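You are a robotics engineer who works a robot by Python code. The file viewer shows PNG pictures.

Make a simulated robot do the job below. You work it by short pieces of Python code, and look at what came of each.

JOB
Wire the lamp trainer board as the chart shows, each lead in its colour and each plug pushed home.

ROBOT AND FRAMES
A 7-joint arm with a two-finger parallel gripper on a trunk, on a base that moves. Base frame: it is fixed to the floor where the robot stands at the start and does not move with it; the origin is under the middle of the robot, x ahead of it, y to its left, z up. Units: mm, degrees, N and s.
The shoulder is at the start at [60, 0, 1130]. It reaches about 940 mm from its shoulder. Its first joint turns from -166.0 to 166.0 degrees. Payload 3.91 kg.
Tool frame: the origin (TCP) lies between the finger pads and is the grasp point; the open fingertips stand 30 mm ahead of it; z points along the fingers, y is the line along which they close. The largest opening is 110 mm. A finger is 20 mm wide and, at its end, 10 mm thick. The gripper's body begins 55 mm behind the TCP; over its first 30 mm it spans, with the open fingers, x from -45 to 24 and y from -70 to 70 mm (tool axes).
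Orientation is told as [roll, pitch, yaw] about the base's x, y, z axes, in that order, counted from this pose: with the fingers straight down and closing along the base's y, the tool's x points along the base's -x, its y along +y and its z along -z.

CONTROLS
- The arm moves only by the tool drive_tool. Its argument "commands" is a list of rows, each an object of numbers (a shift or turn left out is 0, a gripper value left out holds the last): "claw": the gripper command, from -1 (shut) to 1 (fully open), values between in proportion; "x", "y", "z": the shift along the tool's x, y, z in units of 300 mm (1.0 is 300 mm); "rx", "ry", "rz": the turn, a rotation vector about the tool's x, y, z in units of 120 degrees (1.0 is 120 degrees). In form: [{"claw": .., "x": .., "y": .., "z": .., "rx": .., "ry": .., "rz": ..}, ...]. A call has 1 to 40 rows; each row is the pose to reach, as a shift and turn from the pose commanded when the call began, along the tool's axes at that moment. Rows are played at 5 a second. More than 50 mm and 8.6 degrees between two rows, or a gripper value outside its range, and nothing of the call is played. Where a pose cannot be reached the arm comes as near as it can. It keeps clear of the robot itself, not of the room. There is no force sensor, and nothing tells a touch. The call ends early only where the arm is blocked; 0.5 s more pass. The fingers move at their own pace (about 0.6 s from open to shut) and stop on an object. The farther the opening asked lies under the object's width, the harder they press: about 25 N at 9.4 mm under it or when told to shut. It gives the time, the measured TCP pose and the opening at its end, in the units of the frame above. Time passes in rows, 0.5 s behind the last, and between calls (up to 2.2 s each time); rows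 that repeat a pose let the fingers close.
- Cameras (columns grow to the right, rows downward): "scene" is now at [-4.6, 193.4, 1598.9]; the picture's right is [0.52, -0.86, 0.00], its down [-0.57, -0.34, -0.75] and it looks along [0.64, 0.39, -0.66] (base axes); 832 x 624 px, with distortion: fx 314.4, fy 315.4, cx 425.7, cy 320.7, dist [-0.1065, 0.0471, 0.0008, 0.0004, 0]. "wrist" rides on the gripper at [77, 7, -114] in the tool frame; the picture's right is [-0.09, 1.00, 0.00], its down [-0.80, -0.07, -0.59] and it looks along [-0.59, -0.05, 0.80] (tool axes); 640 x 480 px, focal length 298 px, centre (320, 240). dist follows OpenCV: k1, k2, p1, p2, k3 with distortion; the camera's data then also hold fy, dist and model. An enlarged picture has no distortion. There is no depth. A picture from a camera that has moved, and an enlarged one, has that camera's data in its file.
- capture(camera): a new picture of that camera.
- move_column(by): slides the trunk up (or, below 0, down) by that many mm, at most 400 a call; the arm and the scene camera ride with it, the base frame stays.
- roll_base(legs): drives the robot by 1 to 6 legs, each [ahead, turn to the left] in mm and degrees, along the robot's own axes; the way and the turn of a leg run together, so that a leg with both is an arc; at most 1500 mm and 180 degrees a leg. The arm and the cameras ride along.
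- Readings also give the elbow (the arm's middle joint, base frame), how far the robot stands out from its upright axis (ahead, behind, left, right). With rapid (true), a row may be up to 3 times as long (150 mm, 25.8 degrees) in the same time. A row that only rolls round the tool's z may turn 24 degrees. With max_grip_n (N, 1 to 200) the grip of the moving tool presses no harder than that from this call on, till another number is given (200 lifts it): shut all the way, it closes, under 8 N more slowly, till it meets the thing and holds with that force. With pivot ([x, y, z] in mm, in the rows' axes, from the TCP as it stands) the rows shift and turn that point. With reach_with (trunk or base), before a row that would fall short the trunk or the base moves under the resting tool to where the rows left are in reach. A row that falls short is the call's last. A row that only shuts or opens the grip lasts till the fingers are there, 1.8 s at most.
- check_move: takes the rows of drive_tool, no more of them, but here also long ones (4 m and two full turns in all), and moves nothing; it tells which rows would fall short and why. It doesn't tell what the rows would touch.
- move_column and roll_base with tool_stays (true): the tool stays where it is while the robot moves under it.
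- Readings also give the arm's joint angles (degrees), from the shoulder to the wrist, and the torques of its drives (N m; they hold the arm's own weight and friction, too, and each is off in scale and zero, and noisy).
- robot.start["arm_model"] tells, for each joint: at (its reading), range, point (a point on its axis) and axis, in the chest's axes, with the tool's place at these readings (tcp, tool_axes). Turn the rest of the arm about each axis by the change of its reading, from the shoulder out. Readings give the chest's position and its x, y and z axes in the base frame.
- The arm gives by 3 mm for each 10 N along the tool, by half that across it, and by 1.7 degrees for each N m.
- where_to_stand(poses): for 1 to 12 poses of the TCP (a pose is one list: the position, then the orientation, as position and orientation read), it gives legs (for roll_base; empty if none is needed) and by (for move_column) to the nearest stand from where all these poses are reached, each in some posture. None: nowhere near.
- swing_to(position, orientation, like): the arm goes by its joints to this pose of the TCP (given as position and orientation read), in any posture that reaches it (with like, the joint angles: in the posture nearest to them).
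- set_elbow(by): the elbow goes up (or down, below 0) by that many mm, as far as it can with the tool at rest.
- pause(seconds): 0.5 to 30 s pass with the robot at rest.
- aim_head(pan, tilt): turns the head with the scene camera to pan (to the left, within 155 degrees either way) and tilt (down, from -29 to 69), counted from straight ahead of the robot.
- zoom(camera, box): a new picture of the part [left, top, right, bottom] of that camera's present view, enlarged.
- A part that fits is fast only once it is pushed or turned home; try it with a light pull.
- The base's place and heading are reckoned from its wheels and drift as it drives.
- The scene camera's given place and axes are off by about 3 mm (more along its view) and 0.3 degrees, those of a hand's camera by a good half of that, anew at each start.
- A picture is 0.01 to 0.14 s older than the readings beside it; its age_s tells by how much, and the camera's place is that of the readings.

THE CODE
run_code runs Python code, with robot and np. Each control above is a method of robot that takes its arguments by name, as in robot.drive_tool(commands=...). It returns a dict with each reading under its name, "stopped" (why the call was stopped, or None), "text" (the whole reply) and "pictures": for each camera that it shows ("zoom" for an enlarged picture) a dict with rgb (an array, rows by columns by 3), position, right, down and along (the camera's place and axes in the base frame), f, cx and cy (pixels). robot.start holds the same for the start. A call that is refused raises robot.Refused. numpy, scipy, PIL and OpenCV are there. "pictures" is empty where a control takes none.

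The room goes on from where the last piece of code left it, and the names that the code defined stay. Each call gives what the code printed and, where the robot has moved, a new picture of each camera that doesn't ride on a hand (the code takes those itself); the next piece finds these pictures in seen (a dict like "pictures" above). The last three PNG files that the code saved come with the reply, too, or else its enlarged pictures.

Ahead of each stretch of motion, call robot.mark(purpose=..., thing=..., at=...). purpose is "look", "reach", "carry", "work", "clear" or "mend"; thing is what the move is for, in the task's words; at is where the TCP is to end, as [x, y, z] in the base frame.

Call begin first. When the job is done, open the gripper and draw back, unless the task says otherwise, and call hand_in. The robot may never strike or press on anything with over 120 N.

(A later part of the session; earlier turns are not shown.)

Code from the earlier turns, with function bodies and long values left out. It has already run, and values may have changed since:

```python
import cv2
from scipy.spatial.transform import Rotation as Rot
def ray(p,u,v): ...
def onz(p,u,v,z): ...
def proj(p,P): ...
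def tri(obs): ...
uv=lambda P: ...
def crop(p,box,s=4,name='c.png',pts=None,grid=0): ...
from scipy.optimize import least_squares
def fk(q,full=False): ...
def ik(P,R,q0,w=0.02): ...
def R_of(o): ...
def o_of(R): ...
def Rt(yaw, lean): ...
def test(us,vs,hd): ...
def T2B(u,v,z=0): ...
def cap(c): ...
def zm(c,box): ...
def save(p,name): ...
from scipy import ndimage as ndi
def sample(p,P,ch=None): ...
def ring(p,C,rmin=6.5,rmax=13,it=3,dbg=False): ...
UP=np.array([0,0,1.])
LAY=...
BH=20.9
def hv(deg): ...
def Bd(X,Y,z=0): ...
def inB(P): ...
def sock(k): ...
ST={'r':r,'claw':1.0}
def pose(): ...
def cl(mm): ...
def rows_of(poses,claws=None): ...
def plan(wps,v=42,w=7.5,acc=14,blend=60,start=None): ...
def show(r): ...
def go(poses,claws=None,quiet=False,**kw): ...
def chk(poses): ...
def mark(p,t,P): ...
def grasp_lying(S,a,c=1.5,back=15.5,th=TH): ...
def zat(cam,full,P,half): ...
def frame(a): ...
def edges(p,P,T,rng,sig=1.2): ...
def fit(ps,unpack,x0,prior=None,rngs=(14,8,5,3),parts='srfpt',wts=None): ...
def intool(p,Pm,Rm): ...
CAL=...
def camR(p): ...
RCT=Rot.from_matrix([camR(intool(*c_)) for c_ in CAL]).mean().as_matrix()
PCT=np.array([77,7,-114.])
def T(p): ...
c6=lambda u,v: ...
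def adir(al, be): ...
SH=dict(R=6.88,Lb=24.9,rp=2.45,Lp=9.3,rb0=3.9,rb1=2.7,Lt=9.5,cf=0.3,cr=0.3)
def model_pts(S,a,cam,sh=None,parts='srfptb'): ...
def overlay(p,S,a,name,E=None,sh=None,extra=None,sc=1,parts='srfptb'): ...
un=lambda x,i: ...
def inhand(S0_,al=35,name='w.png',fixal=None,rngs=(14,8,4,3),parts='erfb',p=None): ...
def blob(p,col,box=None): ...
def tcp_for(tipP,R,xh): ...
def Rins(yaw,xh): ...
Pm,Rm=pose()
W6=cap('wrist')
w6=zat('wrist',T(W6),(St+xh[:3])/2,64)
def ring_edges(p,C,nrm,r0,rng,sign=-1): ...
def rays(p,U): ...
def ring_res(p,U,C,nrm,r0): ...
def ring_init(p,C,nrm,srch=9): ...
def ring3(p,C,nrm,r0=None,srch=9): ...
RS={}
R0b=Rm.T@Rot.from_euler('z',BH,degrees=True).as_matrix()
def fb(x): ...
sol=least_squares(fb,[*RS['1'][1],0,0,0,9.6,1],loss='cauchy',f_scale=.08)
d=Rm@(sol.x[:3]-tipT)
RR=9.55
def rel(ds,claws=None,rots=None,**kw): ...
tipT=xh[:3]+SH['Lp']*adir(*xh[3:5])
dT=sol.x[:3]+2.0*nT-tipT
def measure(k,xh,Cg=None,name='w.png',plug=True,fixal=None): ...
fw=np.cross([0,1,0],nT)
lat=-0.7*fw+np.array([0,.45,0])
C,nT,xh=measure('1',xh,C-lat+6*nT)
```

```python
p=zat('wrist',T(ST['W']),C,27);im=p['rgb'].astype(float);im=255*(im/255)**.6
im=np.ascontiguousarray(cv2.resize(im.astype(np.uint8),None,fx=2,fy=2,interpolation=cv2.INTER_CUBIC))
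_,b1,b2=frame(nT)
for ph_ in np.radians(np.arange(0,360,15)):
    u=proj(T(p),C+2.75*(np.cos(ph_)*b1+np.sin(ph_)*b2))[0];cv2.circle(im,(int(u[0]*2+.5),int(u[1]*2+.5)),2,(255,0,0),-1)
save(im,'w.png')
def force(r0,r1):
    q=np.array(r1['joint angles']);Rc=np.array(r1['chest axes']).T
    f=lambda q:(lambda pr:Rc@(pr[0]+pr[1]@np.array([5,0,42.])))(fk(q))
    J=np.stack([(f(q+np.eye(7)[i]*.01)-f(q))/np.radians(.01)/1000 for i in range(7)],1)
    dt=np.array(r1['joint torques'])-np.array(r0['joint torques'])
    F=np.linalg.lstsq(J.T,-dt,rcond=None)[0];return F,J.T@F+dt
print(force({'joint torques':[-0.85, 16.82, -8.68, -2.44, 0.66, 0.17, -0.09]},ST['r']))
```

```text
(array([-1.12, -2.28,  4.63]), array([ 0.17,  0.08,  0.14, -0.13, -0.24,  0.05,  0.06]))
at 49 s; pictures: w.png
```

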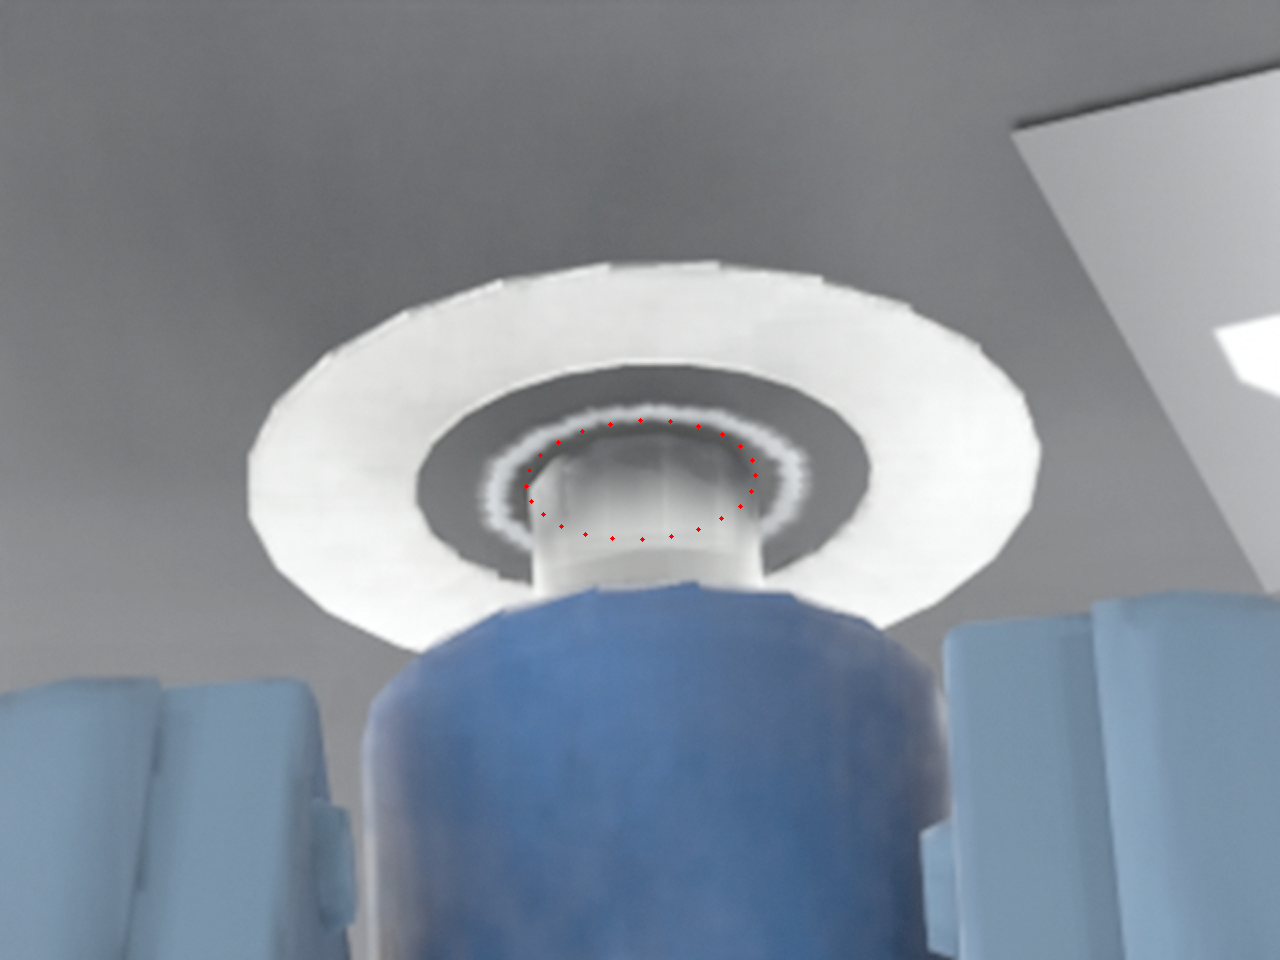

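```python
for k in ('R','Lb','rp','Lp','rb0','rb1','Lt'): SH[k]*=1.018
xh[:3]=PCT+(xh[:3]-PCT)*1.018
r_free={'joint torques':[-0.85, 16.82, -8.68, -2.44, 0.66, 0.17, -0.09]}
fw=np.cross([0,1,0],nT);lat=-2.6*fw
rel([lat-.5*nT,lat-3*nT,lat-6*nT])
print(force(r_free,ST['r']))
C,nT,xh=measure('1',xh,C+5*nT)
print('shoulder gap',(xh[:3]-C)@nT)
```

```text
t 50.3 P [318.7, 920.4, 936.6] B [78.44 53.05 39.9 ] o [-0.4, -36.8, 95.9] open 12.6 q [154.4, -64.4, 120.6, 102.5, 110.1, 61.4, -108.0] tq [0.84, 11.55, -4.62, 0.38, -1.07, -0.19, -0.06] stopped None
   err [0.85 1.46 3.01]
(array([-0.24,  1.88, 10.2 ]), array([ 1.07,  0.64,  1.16, -0.14, -0.19,  0.21,  0.03]))
in hand S [ 2.76 -0.1  41.  ] angles [38.57  0.32] (0.45, 0.95)
ring [ 5.73 -0.   43.71] (65, 0.044) board [-0.78  0.83  1.47] | tip height -5.82  off fwd -0.45 side 0.09 | tilt -1.9 -0.1
shoulder gap 3.946116548290796
at 50 s; pictures: scene, w.png
```

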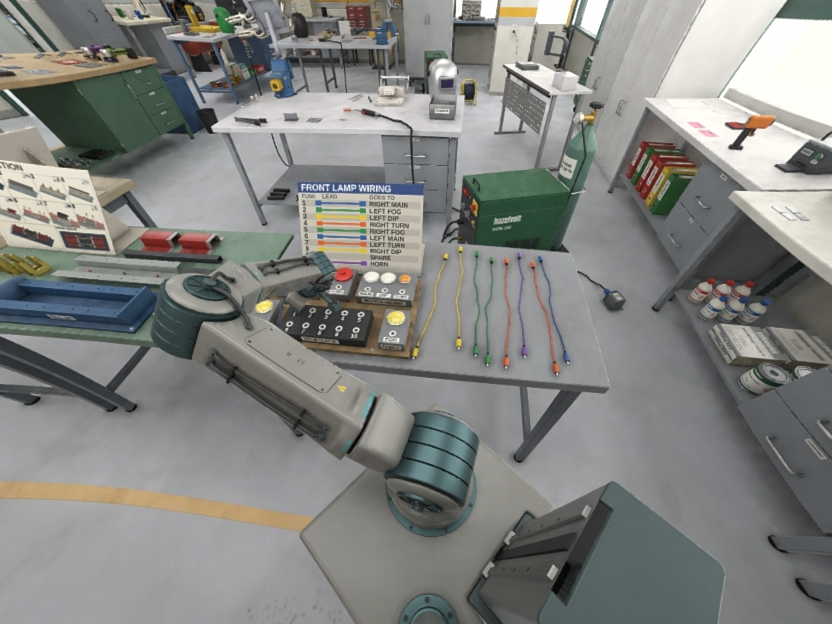

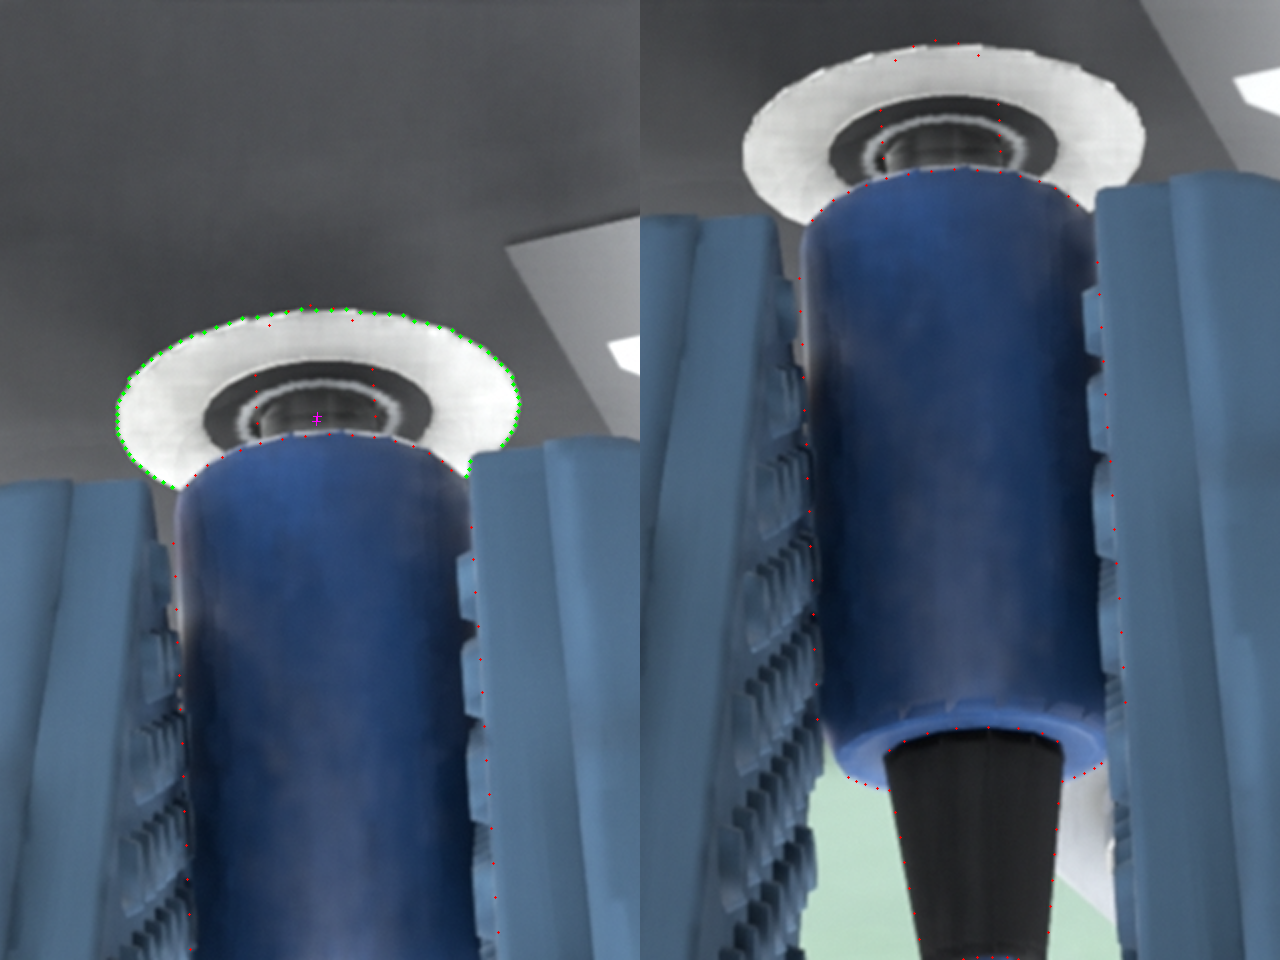

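```python
lat=0.5*fw
rel([lat-2*nT,lat-4.5*nT,lat-6*nT])
print(force(r_free,ST['r']))
C,nT,xh=measure('1',xh,C+3*nT)
print('shoulder gap',(xh[:3]-C)@nT)
```

```text
t 51.1 P [317.9, 921.0, 933.3] B [79.29 52.51 36.6 ] o [-0.4, -36.9, 96.0] open 12.6 q [154.6, -64.8, 120.9, 102.4, 110.8, 61.4, -108.5] tq [-0.06, 10.56, -3.71, 0.32, -1.19, -0.47, -0.1] stopped None
   err [-0.74  0.09  2.69]
(array([ 0.26,  0.54, 12.55]), array([ 0.81,  0.61,  1.01, -0.07, -0.23, -0.12, -0.01]))
in hand S [ 2.84  0.03 40.84] angles [38.45  0.58] (0.6, 0.9)
ring [ 2.21 -0.17 42.84] (42, 0.039) board [2.31 1.03 1.02] | tip height -8.55  off fwd 1.97 side -0.25 | tilt -1.6 0.2
shoulder gap 1.2226258518019566
at 51 s; pictures: scene, w.png
```

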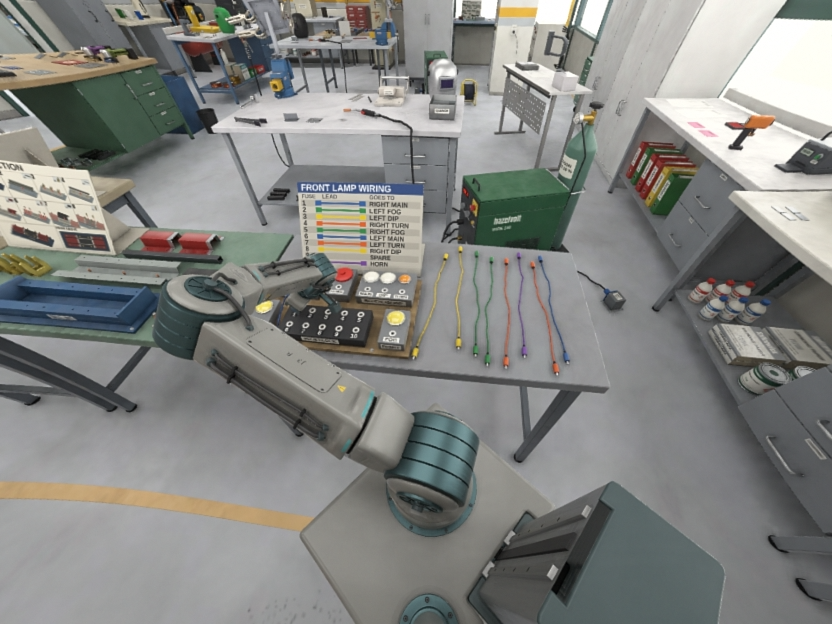

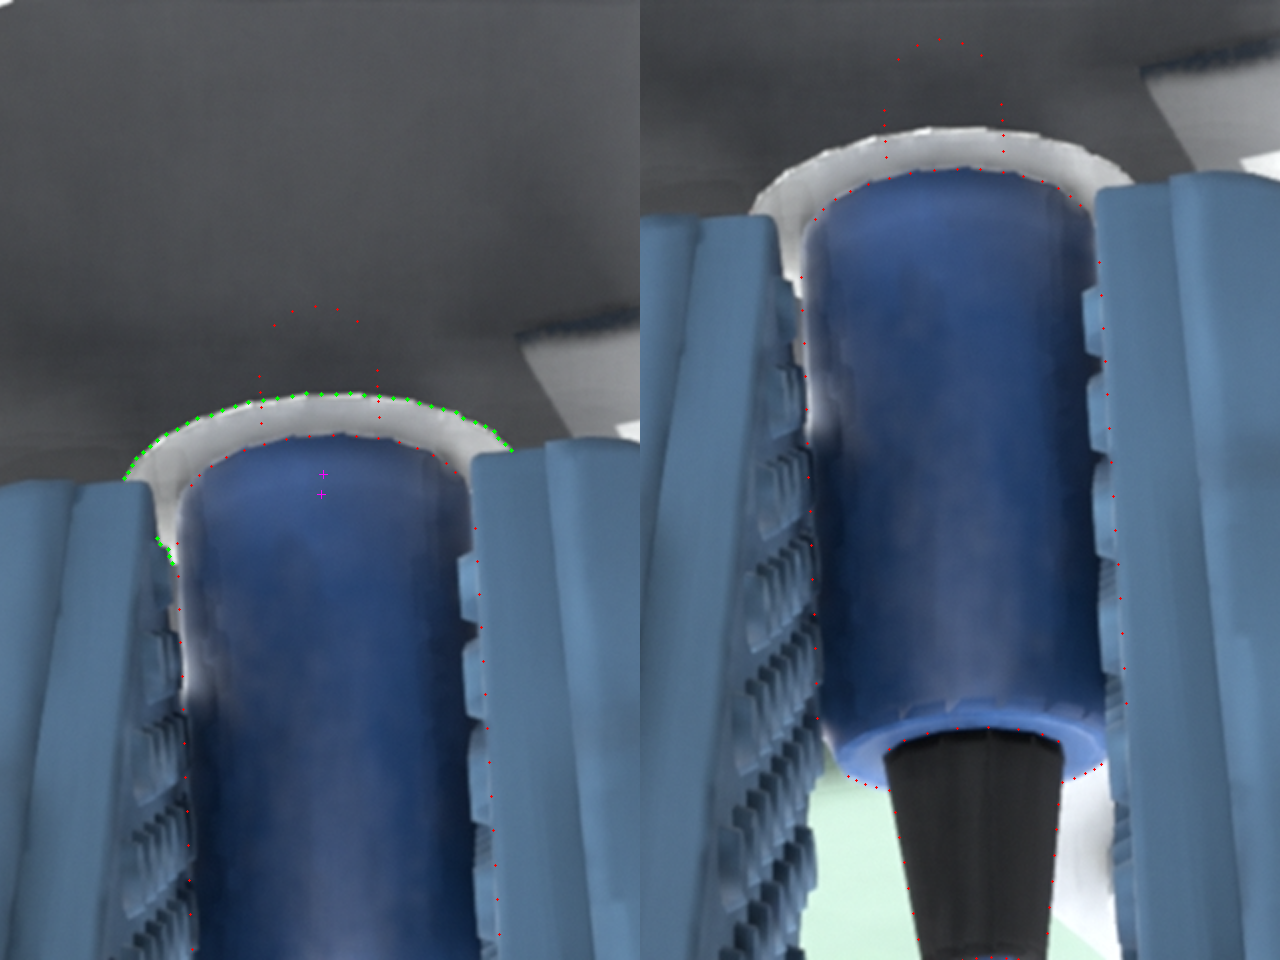

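```python
def gap(xh,name=None,plug=True):
    Pm,Rm=pose();Wf=cap('wrist');nT=RCT@camR(Wf).T@UP;ST['W']=Wf
    if plug: xh,ph=inhand(xh[:3],xh[3],name=None,rngs=(8,5,3))
    a=adir(*xh[3:5]);p=T(zat('wrist',T(Wf),xh[:3]-2*a,53.4))
    e1=PCT-xh[:3];e1=e1-(e1@nT)*nT;e1/=np.linalg.norm(e1);e2=np.cross(nT,e1)
    ph_=np.radians(np.linspace(-40,40,17));D=np.cos(ph_)[:,None]*e1+np.sin(ph_)[:,None]*e2
    gs=np.arange(-1.2,9,.02);I=np.nan_to_num(sample(p,xh[:3]+RR*D[:,None,:]+gs[None,:,None]*a)).min(-1)
    dg=-ndi.gaussian_filter1d(I,5,axis=1,order=1,mode='nearest').mean(0)
    pk=[i for i in range(1,len(gs)-1) if dg[i]>dg[i-1] and dg[i]>=dg[i+1] and dg[i]>.5*dg.max()];g=gs[pk[0]]
    print('gap %.2f'%g,[round(gs[i],2) for i in pk],'tilt %.1f'%np.degrees(a@np.cross([0,1,0],nT)))
    if name: overlay(p,xh[:3],a,name,None,sc=1.5,extra=xh[:3]+RR*D+g*a,parts='f')
    return g,xh
g,xh=gap(xh)
rel([-1.5*nT,-3*nT]);print(force(r_free,ST['r']))
g,xh=gap(xh,'w.png')
```

```text
in hand S [ 2.85 -0.12 40.82] angles [38.45  0.28] (0.52, 0.88)
gap 0.26 [np.float64(0.26)] tilt -1.6
t 51.8 P [318.0, 920.8, 933.1] B [79.07 52.53 36.4 ] o [-0.4, -37.2, 96.0] open 12.6 q [154.7, -64.9, 121.0, 102.4, 111.2, 61.6, -108.7] tq [1.27, 7.66, -2.22, 0.51, -1.62, -1.21, -0.04] stopped None
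   err [ 0.1 -0.2  2.8]
(array([-2.56, -2.51, 19.44]), array([ 1.26,  0.84,  1.44, -0.23, -0.47,  0.02,  0.06]))
in hand S [ 2.87 -0.14 40.84] angles [38.6   0.23] (0.53, 0.88)
gap 0.18 [np.float64(0.18)] tilt -1.5
at 52 s; pictures: scene, w.png
```

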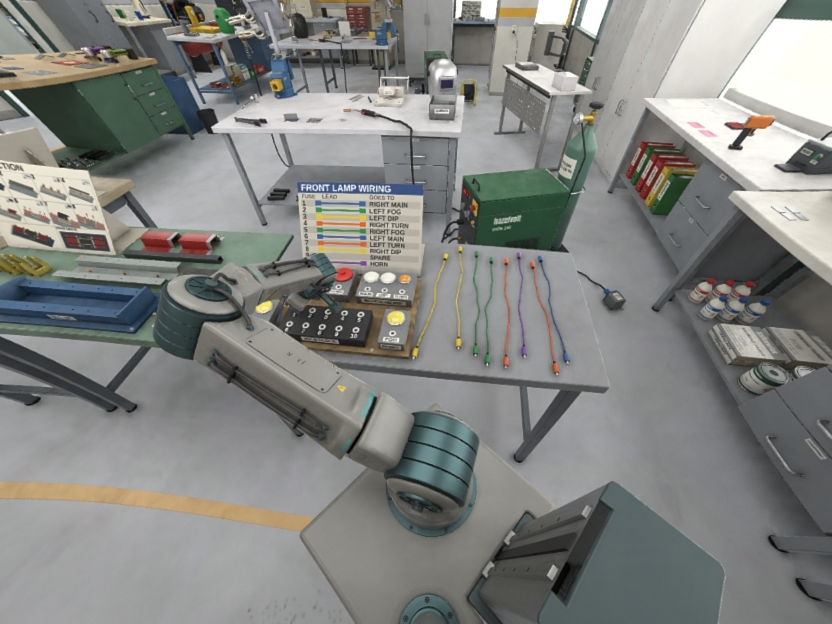

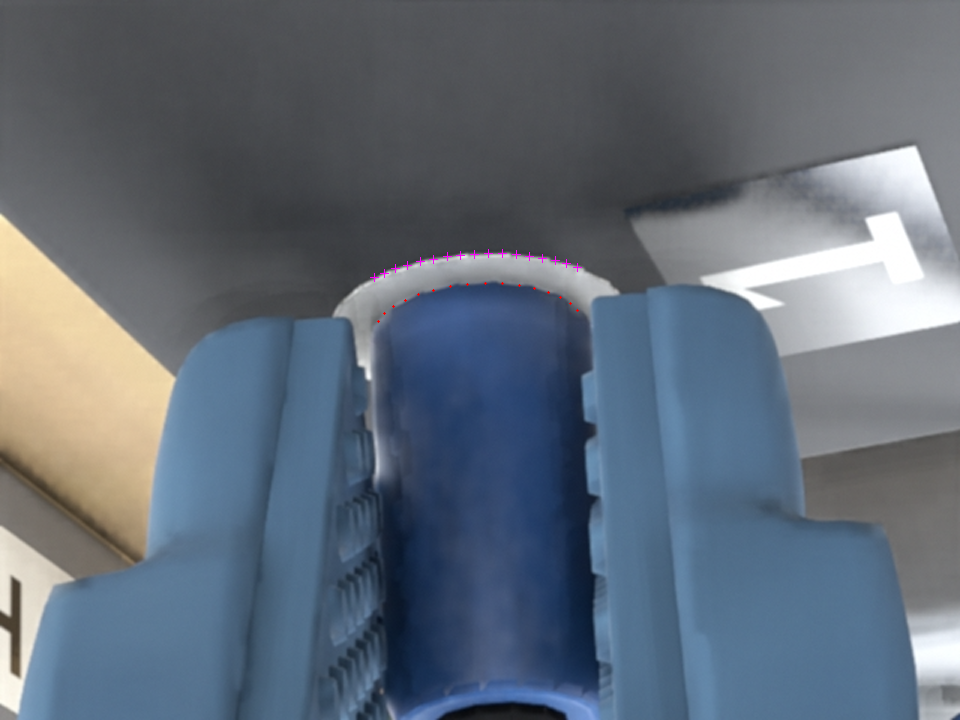

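```python
rel([5*nT+.5*fw,11*nT+1.2*fw,14*nT+1.5*fw]);print(force(r_free,ST['r']))
g,xh=gap(xh,'w.png')
S7=cap('scene');s7=zat('scene',S7,Bd(120,-90,-200),70);save(s7,'s.png');save(ST['W'],'w2.png')
```

```text
t 52.6 P [318.0, 920.2, 932.5] B [78.51 52.32 35.8 ] o [-0.2, -35.6, 95.8] open 12.6 q [154.3, -64.8, 120.4, 101.8, 108.8, 61.3, -106.6] tq [-0.09, 19.43, -10.81, -3.88, 1.64, 0.5, -0.09] stopped None
   err [  0.13  -2.01 -14.63]
(array([-1.57, -1.22, -4.68]), array([ 0.15, -0.12, -0.05, -0.06,  0.15,  0.48,  0.01]))
in hand S [ 2.86 -0.17 40.73] angles [38.21  0.18] (0.48, 0.9)
gap 0.54 [np.float64(0.54)] tilt -2.7
at 53 s; pictures: scene, w.png, s.png, w2.png
```

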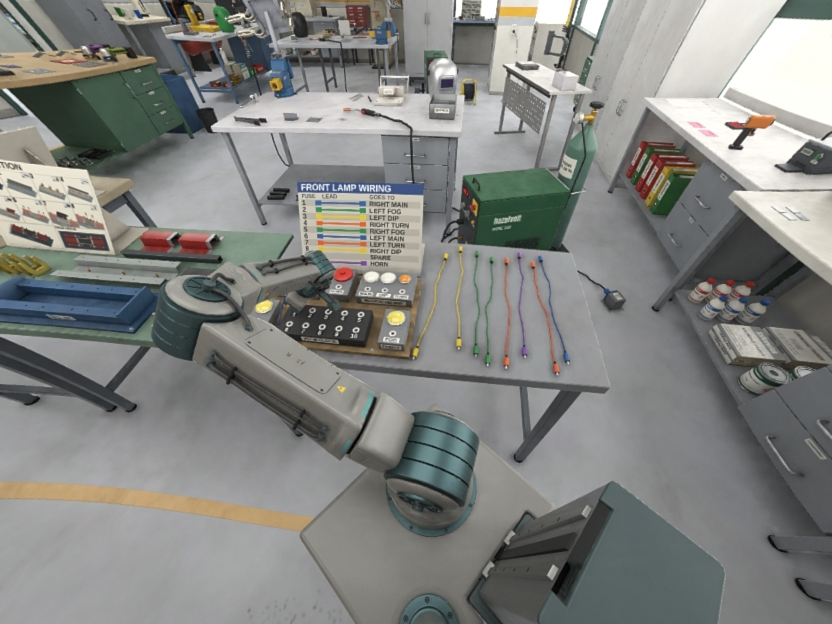

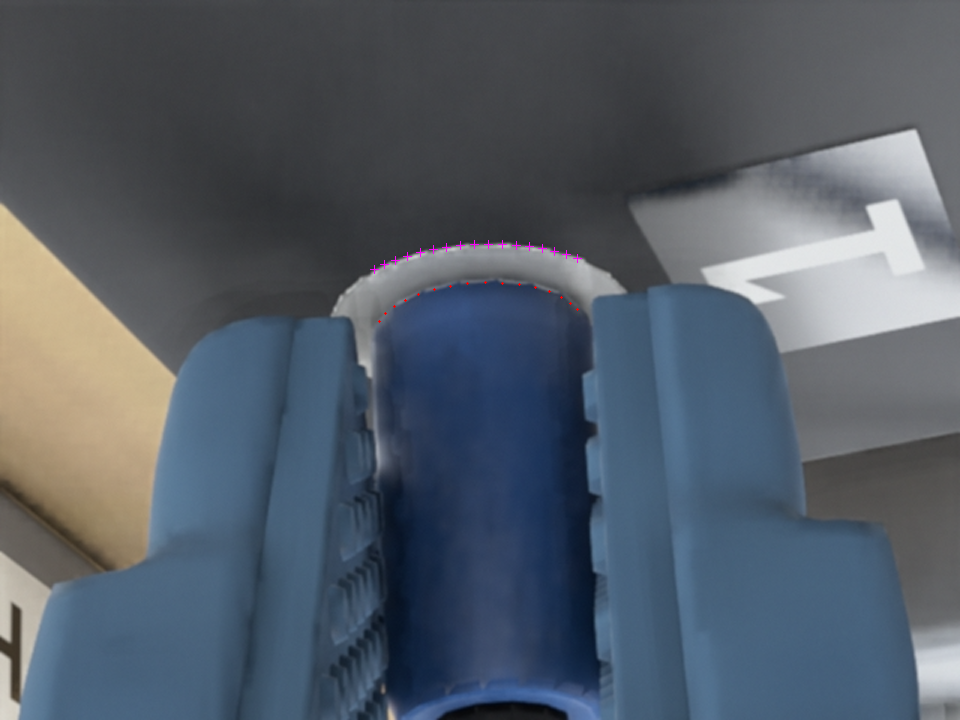

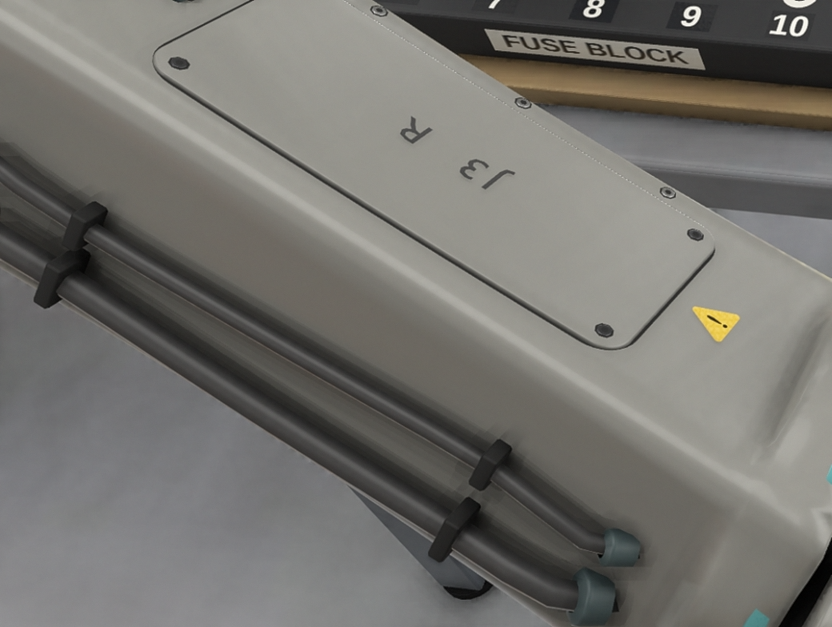

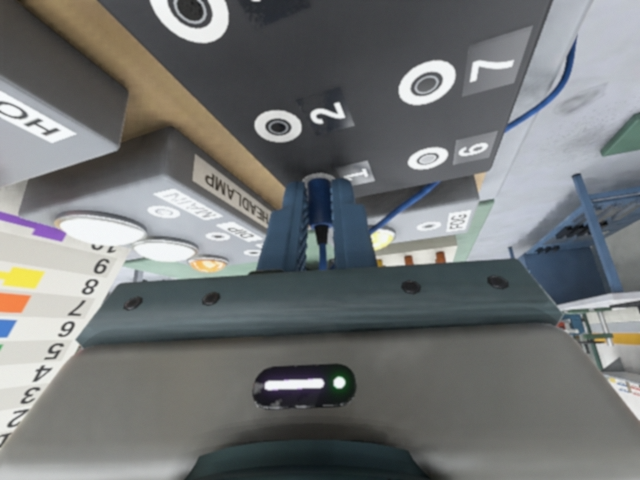

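```python
ZT=850.2
E_=onz(ST['W'],571,65,ZT);print(inB(E_))
Pm,Rm=pose()
XH=np.array([2.6,0,40.6])
def grasp_at(S,R,xh=XH): return S-R@xh
Sh=Bd(inB(E_)[0],-88,0);Sh[2]=ZT-175
for psi in (10,25):
    Rh=Rt(BH+psi,35);Ph=grasp_at(Sh,Rh);Pre=Ph-60*Rh[:,2]-20*hv(BH+psi)
    wps=[(Pm-55*Rm[:,2]+[0,0,10],Rm),(Bd(90,-190,60),Rt(BH+45,35)),(Pre,Rh)]
    pp=plan(wps,blend=[40,100]);print(len(pp),inB(Pre));chk(pp+[(Ph-30*Rh[:,2],Rh),(Ph,Rh)])
print(ST['r']['elbow'],inB(ST['r']['elbow']))
```

```text
[121.83 -79.82 -46.5 ]
15 [ 108.7  -162.42 -137.6 ]
every row is in reach
15 [  89.89 -156.49 -137.6 ]
every row is in reach
[37.8, 711.8, 1274.4] [ -16.22 -283.79  377.7 ]
at 53 s; pictures: scene
```

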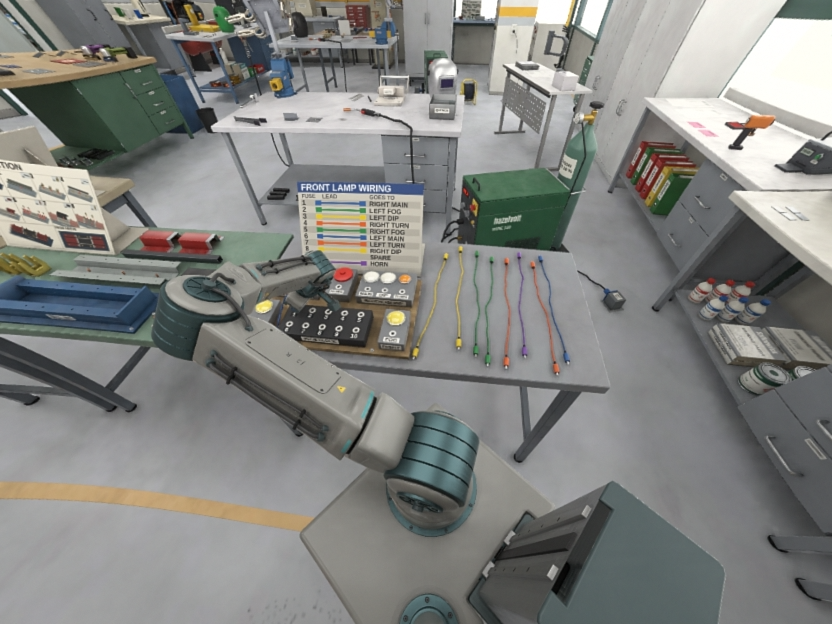

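```python
psi=15;Rh=Rt(BH+psi,35);Ph=grasp_at(Sh,Rh);Pre=Ph-45*Rh[:,2]-30*hv(BH+psi)
mark('clear','blue plug in fuse 1',Pm-55*Rm[:,2])
pp=[(Pm,Rm)]+plan([(Pm-55*Rm[:,2]+[0,0,10],Rm),(Bd(80,-190,70),Rt(BH+45,35)),(Pre,Rh)],blend=[40,100])
go(pp[:5],[cl(32)]*5)
mark('reach','blue lead, second plug',Ph)
go(pp[5:])
Pm,Rm=pose();W7=cap('wrist');CAL.append((W7,Pm,Rm));save(W7,'w2.png')
w7=zat('wrist',W7,Sh+[0,0,15],90);save(w7,'w.png')
S7=cap('scene');s7=zat('scene',S7,Bd(100,0,0),70);save(s7,'s.png')
```

```text
t 54.6 P [285.7, 882.3, 986.6] B [54.62  8.63 89.9 ] o [-0.3, -35.6, 91.3] open 31.7 q [145.2, -56.7, 114.3, 113.6, 106.3, 59.4, -104.3] tq [0.18, 14.74, -8.54, -2.63, 0.48, 0.3, -0.04] stopped None
   err [-0.42  1.99  2.6 ]
t 57.5 P [108.3, 865.7, 747.7] B [ 102.4  -163.02 -149.  ] o [0.2, -35.0, 35.6] open 31.7 q [123.1, -76.9, 139.9, 108.0, 139.6, 6.2, -54.5] tq [-0.37, 16.99, -8.14, 0.06, -0.01, -0.32, -0.1] stopped None
   err [-0.81  0.22  0.89]
at 57 s; pictures: scene, w2.png, w.png, s.png
```

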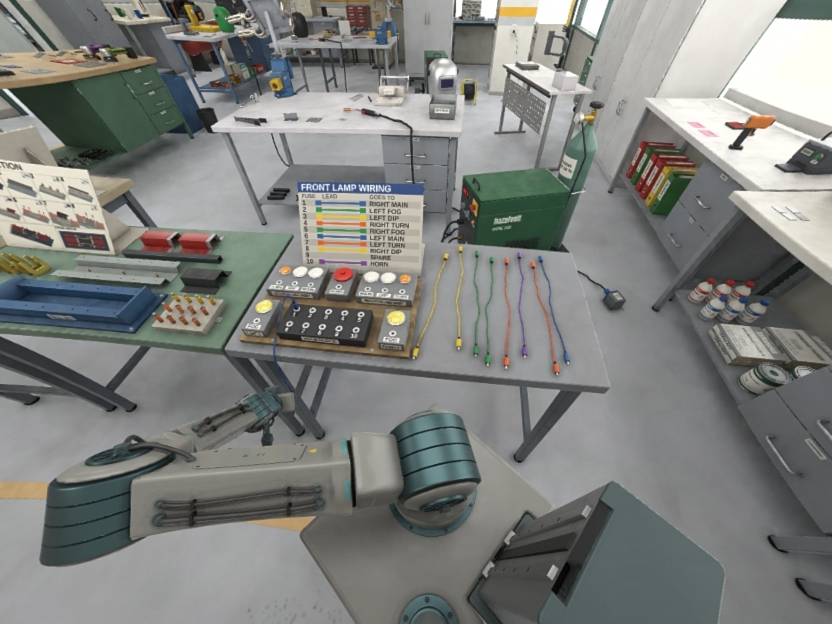

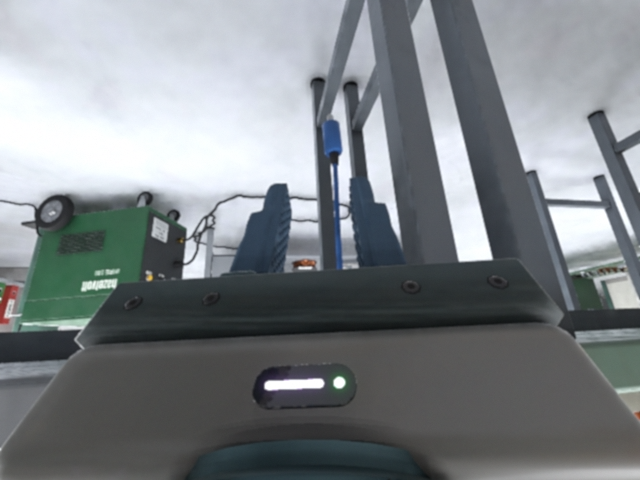

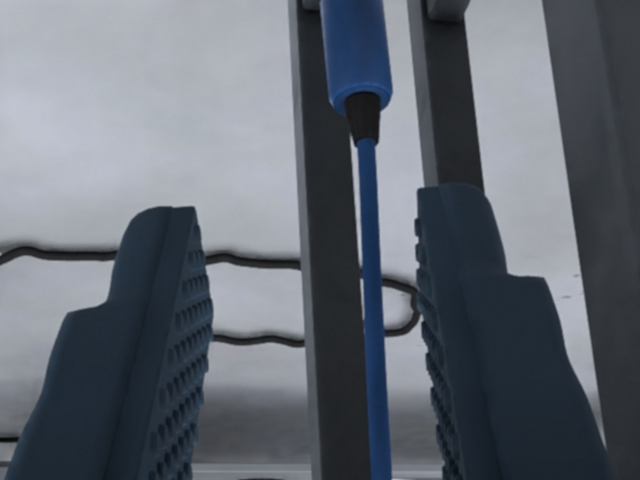

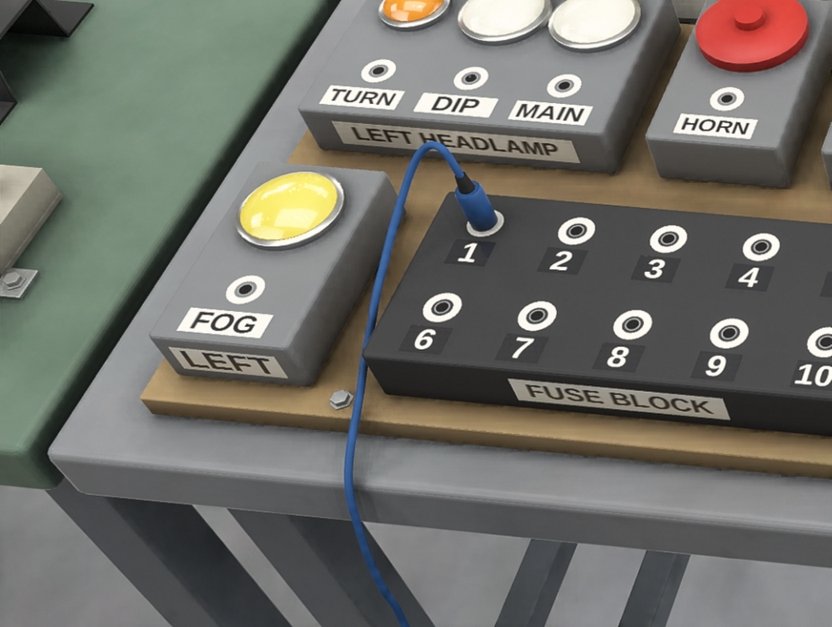

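```python
def seed(p,col,a,near=None,kmin=25):
    """rough shoulder point from the colour blob in an enlarged picture (any frame); a: rough pin direction"""
    m=blob(p,col).astype(np.uint8);m=cv2.morphologyEx(m,cv2.MORPH_CLOSE,np.ones((7,7),np.uint8));m=ndi.binary_fill_holes(m).astype(np.uint8)
    m=cv2.morphologyEx(m,cv2.MORPH_OPEN,cv2.getStructuringElement(cv2.MORPH_ELLIPSE,(kmin,kmin)))
    n_,lab,stt,cen=cv2.connectedComponentsWithStats(m)
    near=np.array([m.shape[1]/2,m.shape[0]/2]) if near is None else near
    i=1+np.argmin(np.linalg.norm(cen[1:]-near,axis=1));mm=(lab==i).astype(np.uint8)
    wd=2*cv2.distanceTransform(mm,cv2.DIST_L2,5).max()
    d=rays(p,cen[i][None])[0];Cc=np.array(p['position'])+d*(2*SH['R']*p['f']/wd)
    yy,xx=np.nonzero(mm);w_,v_=np.linalg.eigh(np.cov(xx,yy));ax=v_[:,1]
    d2=rays(p,(cen[i]+20*ax)[None])[0];nn=np.cross(d,d2);nn/=np.linalg.norm(nn);a2=a-(a@nn)*nn;a2/=np.linalg.norm(a2)
    return Cc+a2*SH['Lb']/2,a2
def fit_free(p,S,a,name=None,horiz=None,parts='srfb',rngs=(12,7,4,3)):
    un=lambda x,i:(x[:3],adir(x[3],x[4]),SH)
    x0=[*S,np.degrees(np.arctan2(a[0],a[2])),np.degrees(np.arcsin(a[1]))]
    x,Es,q=fit([p],un,x0,rngs=rngs,parts=parts,prior=None if horiz is None else (lambda x:np.array([adir(x[3],x[4])@horiz*300])))
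    if name: overlay(p,*un(x,0)[:2],name,Es[0],sc=2)
    return x,q
nT=RCT@camR(W7).T@UP
out=[]
for i in range(8):
    p=T(zm('wrist',[333-54,142-40,333+54,142+40]))
    S_,a_=seed(p,'blue',-nT);x,q=fit_free(p,S_,a_,'w.png' if i==7 else None);out.append(x);print(x,q)
print(np.degrees(np.arctan2(-nT[0],-nT[2])),inB(Pm+Rm@np.mean(out,0)[:3]))
```

```text
[  9.06   9.68 130.88  38.19  -1.63] (0.24, 0.99)
[  9.06   9.67 130.88  38.16  -1.63] (0.22, 0.97)
[  9.06   9.68 130.87  38.19  -1.63] (0.23, 0.99)
[  9.06   9.68 130.86  38.15  -1.62] (0.23, 0.99)
[  9.06   9.68 130.88  38.17  -1.63] (0.24, 0.99)
[  9.05   9.68 130.92  38.2   -1.62] (0.25, 0.97)
[  9.06   9.67 130.88  38.18  -1.64] (0.24, 0.97)
[  9.05   9.68 130.93  38.22  -1.63] (0.24, 0.99)
34.94654166423694 [ 129.37 -100.17 -261.38]
at 57 s; pictures: w.png
```

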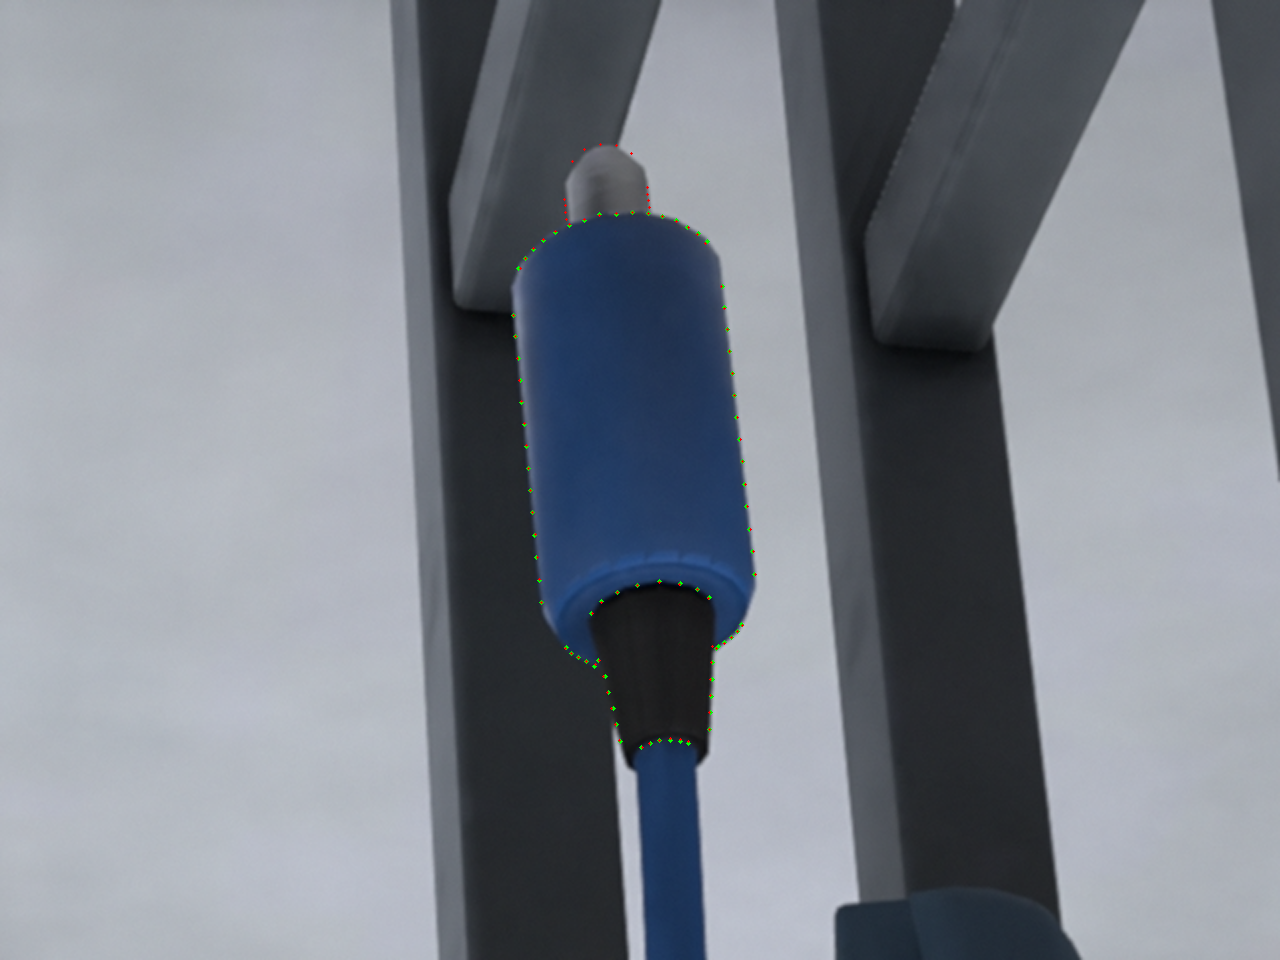

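```python
XHANG=np.array([5.2,0,40.0])
def grasp_from(x,xh_t,al=35):
    """tool-frame plug pose x -> world TCP pose that has it at xh_t, angle al"""
    Pm,Rm=pose();a=adir(x[3],x[4]);y=np.array([0,1.,0]);y=y-(y@a)*a;y/=np.linalg.norm(y)
    a0=adir(al,0);y0=np.array([0,1.,0])
    Rr=np.stack([a,y,np.cross(a,y)],1)@np.stack([a0,y0,np.cross(a0,y0)],1).T
    Rn=Rm@Rr
    return Pm+Rm@x[:3]-Rn@xh_t,Rn
x=np.mean(out,0);Pg,Rg=grasp_from(x,XHANG);print(inB(Pg),o_of(Rg))
pp=plan([(Pg-35*Rg[:,2],Rg),(Pg,Rg)],v=30,acc=9,blend=25);chk(pp)
mark('reach','blue lead, second plug',Pg)
go(pp+[pp[-1]]*2,[cl(32)]*(len(pp)+1)+[-1])
def inhand2(col,guess,al=35,name='w.png'):
    Wf=cap('wrist');ST['W']=Wf;p=zat('wrist',T(Wf),np.array(guess)-13.5*adir(al,0),53.4);best=None
    for ds in (0,-1.5,1.5,-3,3,-4.5,4.5):
        un=lambda x,i:(x[:3],adir(x[3],x[4]),SH)
        x,Es,q=fit([T(p)],un,[*(np.array(guess)+ds*np.array([.9,0,.43])),al,0],rngs=(12,7,4,3),parts='erfb',prior=lambda x:np.array([x[1],x[4]])*1.0)
        if best is None or (q[1],-q[0])>(best[2][1],-best[2][0]): best=(x,Es,q)
        if q[1]>=.93: break
    x,Es,q=best;a=adir(x[3],x[4])
    if name: overlay(T(p),x[:3],a,name,Es[0],sc=1.5)
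    Sx=PCT+(x[:3]-PCT)/1.018
    print('in hand',x,q,'finger clearance %.1f'%((Sx-[10,0,30])@a))
    return x
xh=inhand2('blue',XHANG)
```

```text
[ 125.99 -116.52 -224.66] [ -1.72 -31.8   36.71]
would fall short: row 7 (row 7: joint 2, 3 at its end (1 is at the shoulder); short by 5.0 mm and 0.0 degrees; another posture of the arm reaches the last pose; with reach_with the robot looks for a place from which the rows are in reach)
t 59.3 P [143.2, 902.7, 676.0] B [ 124.52 -117.22 -220.7 ] o [-1.6, -31.5, 36.7] open 31.7 q [136.6, -83.8, 147.2, 92.1, 100.4, 1.6, -22.0] tq [0.37, 18.55, -6.81, -0.91, 0.03, -0.63, -0.09] stopped None
   err [-0.13 -1.62  3.96]
time_s: 59.3
position: [143.2, 902.7, 676.0]
orientation: [-1.6, -31.5, 36.7]
opening: 31.7
joint angles: [136.6, -83.8, 147.2, 92.1, 100.4, 1.6, -22.0]
joint torques: [0.37, 18.55, -6.81, -0.91, 0.03, -0.63, -0.09]
elbow: [-90.7, 708.1, 1139.4]
out of reach, approached as far as the arm can: row 7 (row 7: joint 2, 3 at its end (1 is at the shoulder); short by 4.0 mm and 0.0 degrees)
joints allow a turn about the tool's z of: [210.0, -160.0]
trunk travel left (down, up): [-575.0, 35.0]
robot x, y, heading: [43.4, 300.6, 73.4]
stands out: [640.0, 250.0, 330.0, 258.0]
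chest position: [45.7, 300.4, 1130.9]
chest axes: [[0.2841, 0.9588, -0.0002], [-0.9588, 0.2841, -0.0002], [-0.0002, 0.0002, 1.0]]
head pan, tilt: [-46.0, 50.1]
in hand [ 6.29  0.27 37.24 51.02  0.11] (0.17, 0.93) finger clearance 1.0
at 59 s; pictures: scene, w.png
```

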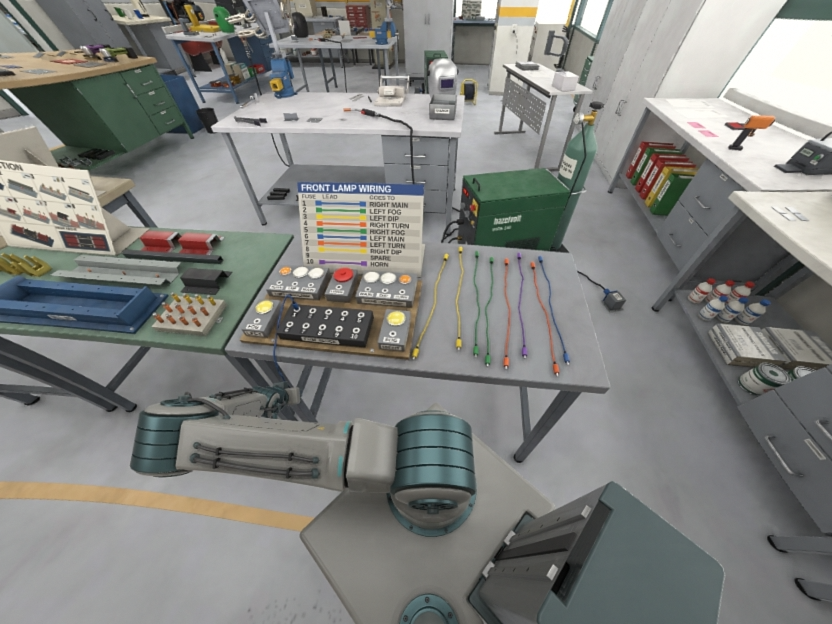

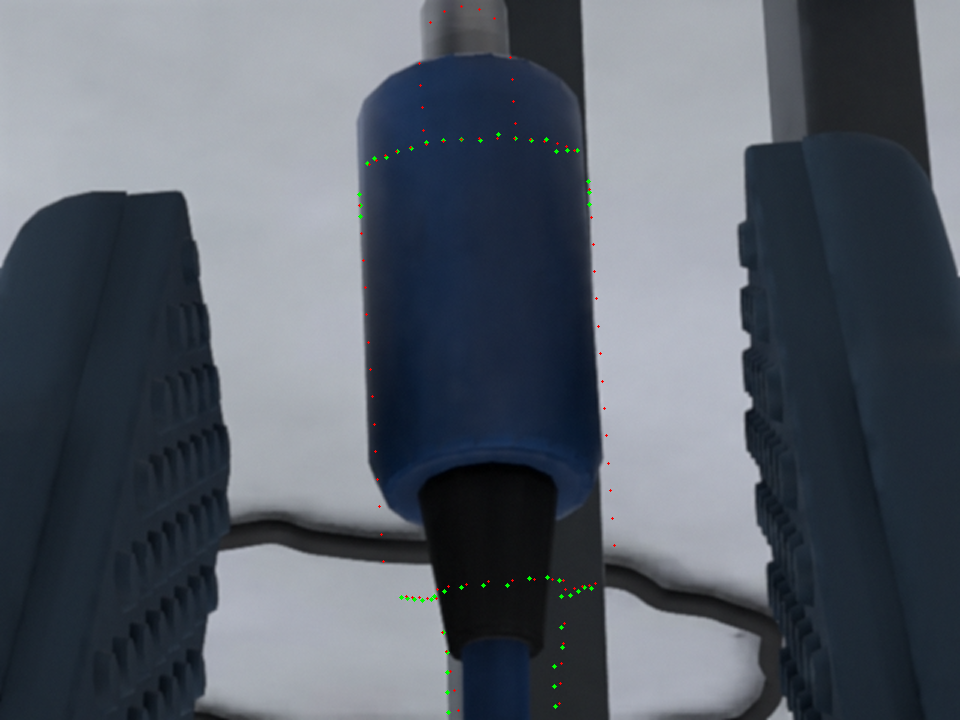

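```python
def fit(ps,unpack,x0,prior=None,rngs=(14,8,5,3),parts='srfpt',wts=None):
    x=np.array(x0,float);wts=wts or [1]*len(ps)
    for rng in rngs:
        Es=[]
        for i,p in enumerate(ps):
            S,a,sh=unpack(x,i);cam=np.array(p['position']);mode=bool((cam-S)@a<0);P,T_,tg=model_pts(S,a,cam,dict(sh,mode=mode),parts);E,N,g=edges(p,P,T_,rng);Es.append((E,N,np.clip(g/3,0.02,1),mode,tg))
        def f(x):
            out=[]
            for i,p in enumerate(ps):
                S,a,sh=unpack(x,i);E,N,w_,mode,_=Es[i];P,T_,_=model_pts(S,a,np.array(p['position']),dict(sh,mode=mode),parts)
                out.append(wts[i]*w_*((proj(p,P)-E)*N).sum(1))
            if prior: out.append(prior(x))
            return np.concatenate(out)
        sol=least_squares(f,x,loss='cauchy',f_scale=max(rng/5,0.7));x=sol.x
    w_=np.concatenate([e_[2]*wts[i] for i,e_ in enumerate(Es)]);res=np.abs(sol.fun[:len(w_)])/w_
    return x,[e_[0] for e_ in Es],(round(float(np.median(res)),2),round(float(np.mean((res<1.5)&(w_>.3))),2))
def inhand2(guess,al=35,name='w.png',parts='erfb',yw=1.0):
    Wf=cap('wrist');ST['W']=Wf;p=zat('wrist',T(Wf),np.array(guess)-12*adir(al,0),53.4);best=None
    for ds in (0,-1.5,1.5,-3,3,-4.5,4.5,6,-6,7.5):
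        un=lambda x,i:(x[:3],adir(x[3],x[4]),SH)
        x,Es,q=fit([T(p)],un,[*(np.array(guess)+ds*np.array([.9,0,.43])),al,0],rngs=(12,7,4,3),parts=parts,prior=lambda x:np.array([x[1],x[4]])*yw)
        if best is None or (q[1],-q[0])>(best[2][1],-best[2][0]): best=(x,Es,q)
        if q[1]>=.85: break
    x,Es,q=best;a=adir(x[3],x[4])
    if name: overlay(T(p),x[:3],a,name,Es[0],sc=1.5)
    Sx=PCT+(x[:3]-PCT)/1.018
    print('in hand',x,q,'finger clearance %.1f'%((Sx-[10,0,30])@a),'axis at fingertip x=%.1f'%(Sx[0]-(Sx[2]-30)*a[0]/a[2]))
    ST['q']=q
    return x
xh=inhand2(XHANG+[3,0,3],parts='srfb',yw=0)
```

```text
in hand [ 7.35  0.21 42.76 34.2   0.45] (0.5, 0.89) finger clearance 7.5 axis at fingertip x=1.8
at 59 s; pictures: w.png
```

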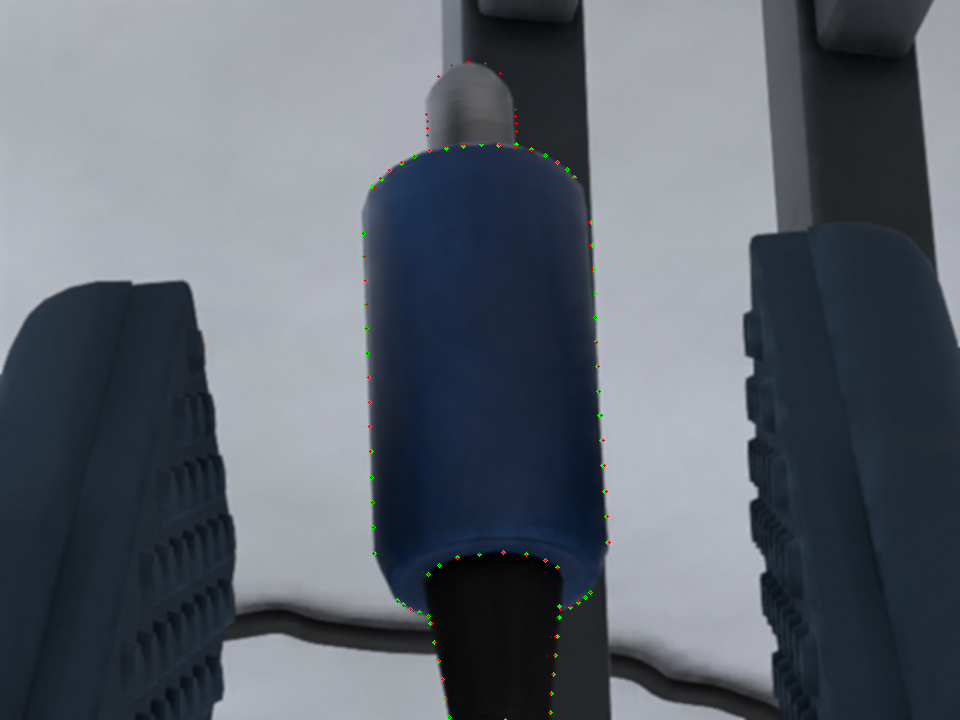

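```python
Pm,Rm=pose()
go([(Pm,Rm)],[-1])
xh=inhand2(xh[:3],xh[3])
print('chart foot',inB(onz(S7,419,276,ZT)),inB(onz(S7,424,243,ZT)))
def reach_ok(poses,verbose=True):
    ps=poses if len(poses)<=40 else [poses[int(i)] for i in np.linspace(0,len(poses)-1,40)]
    t=robot.check_move(commands=rows_of(ps))['text']
    if verbose: print(len(poses),'rows:',t)
    return t.startswith('every row')
Pm,Rm=pose();Ri=Rins(BH+40,xh);Pa=tcp_for(sock('RM')+[0,0,7],Ri,xh);b=inB(Pm)
wps=[(Bd(b[0]-15,-175,b[2]+70),Rm),(Bd(70,-170,130),Rt(BH+30,35)),(Bd(-20,10,190),Ri),(Pa+[0,0,70],Ri),(Pa,Ri)]
pp=plan(wps,blend=[50,110,100,45],acc=10);reach_ok(pp)
```

```text
t 59.8 P [143.1, 902.9, 675.9] B [ 124.74 -117.24 -220.8 ] o [-1.6, -31.5, 36.7] open 12.8 q [136.8, -83.7, 147.3, 92.1, 100.3, 1.4, -22.0] tq [-0.38, 18.35, -6.88, -0.88, 0.02, -0.59, -0.08] stopped None
   err [-0.1  0.2 -0.1]
in hand [ 7.21  0.01 42.81 34.05  0.31] (0.5, 0.88) finger clearance 7.4 axis at fingertip x=1.7
chart foot [-245.72  298.33  -46.5 ] [-240.3   489.25  -46.5 ]
25 rows: every row is in reach
at 60 s; pictures: scene, w.png
```

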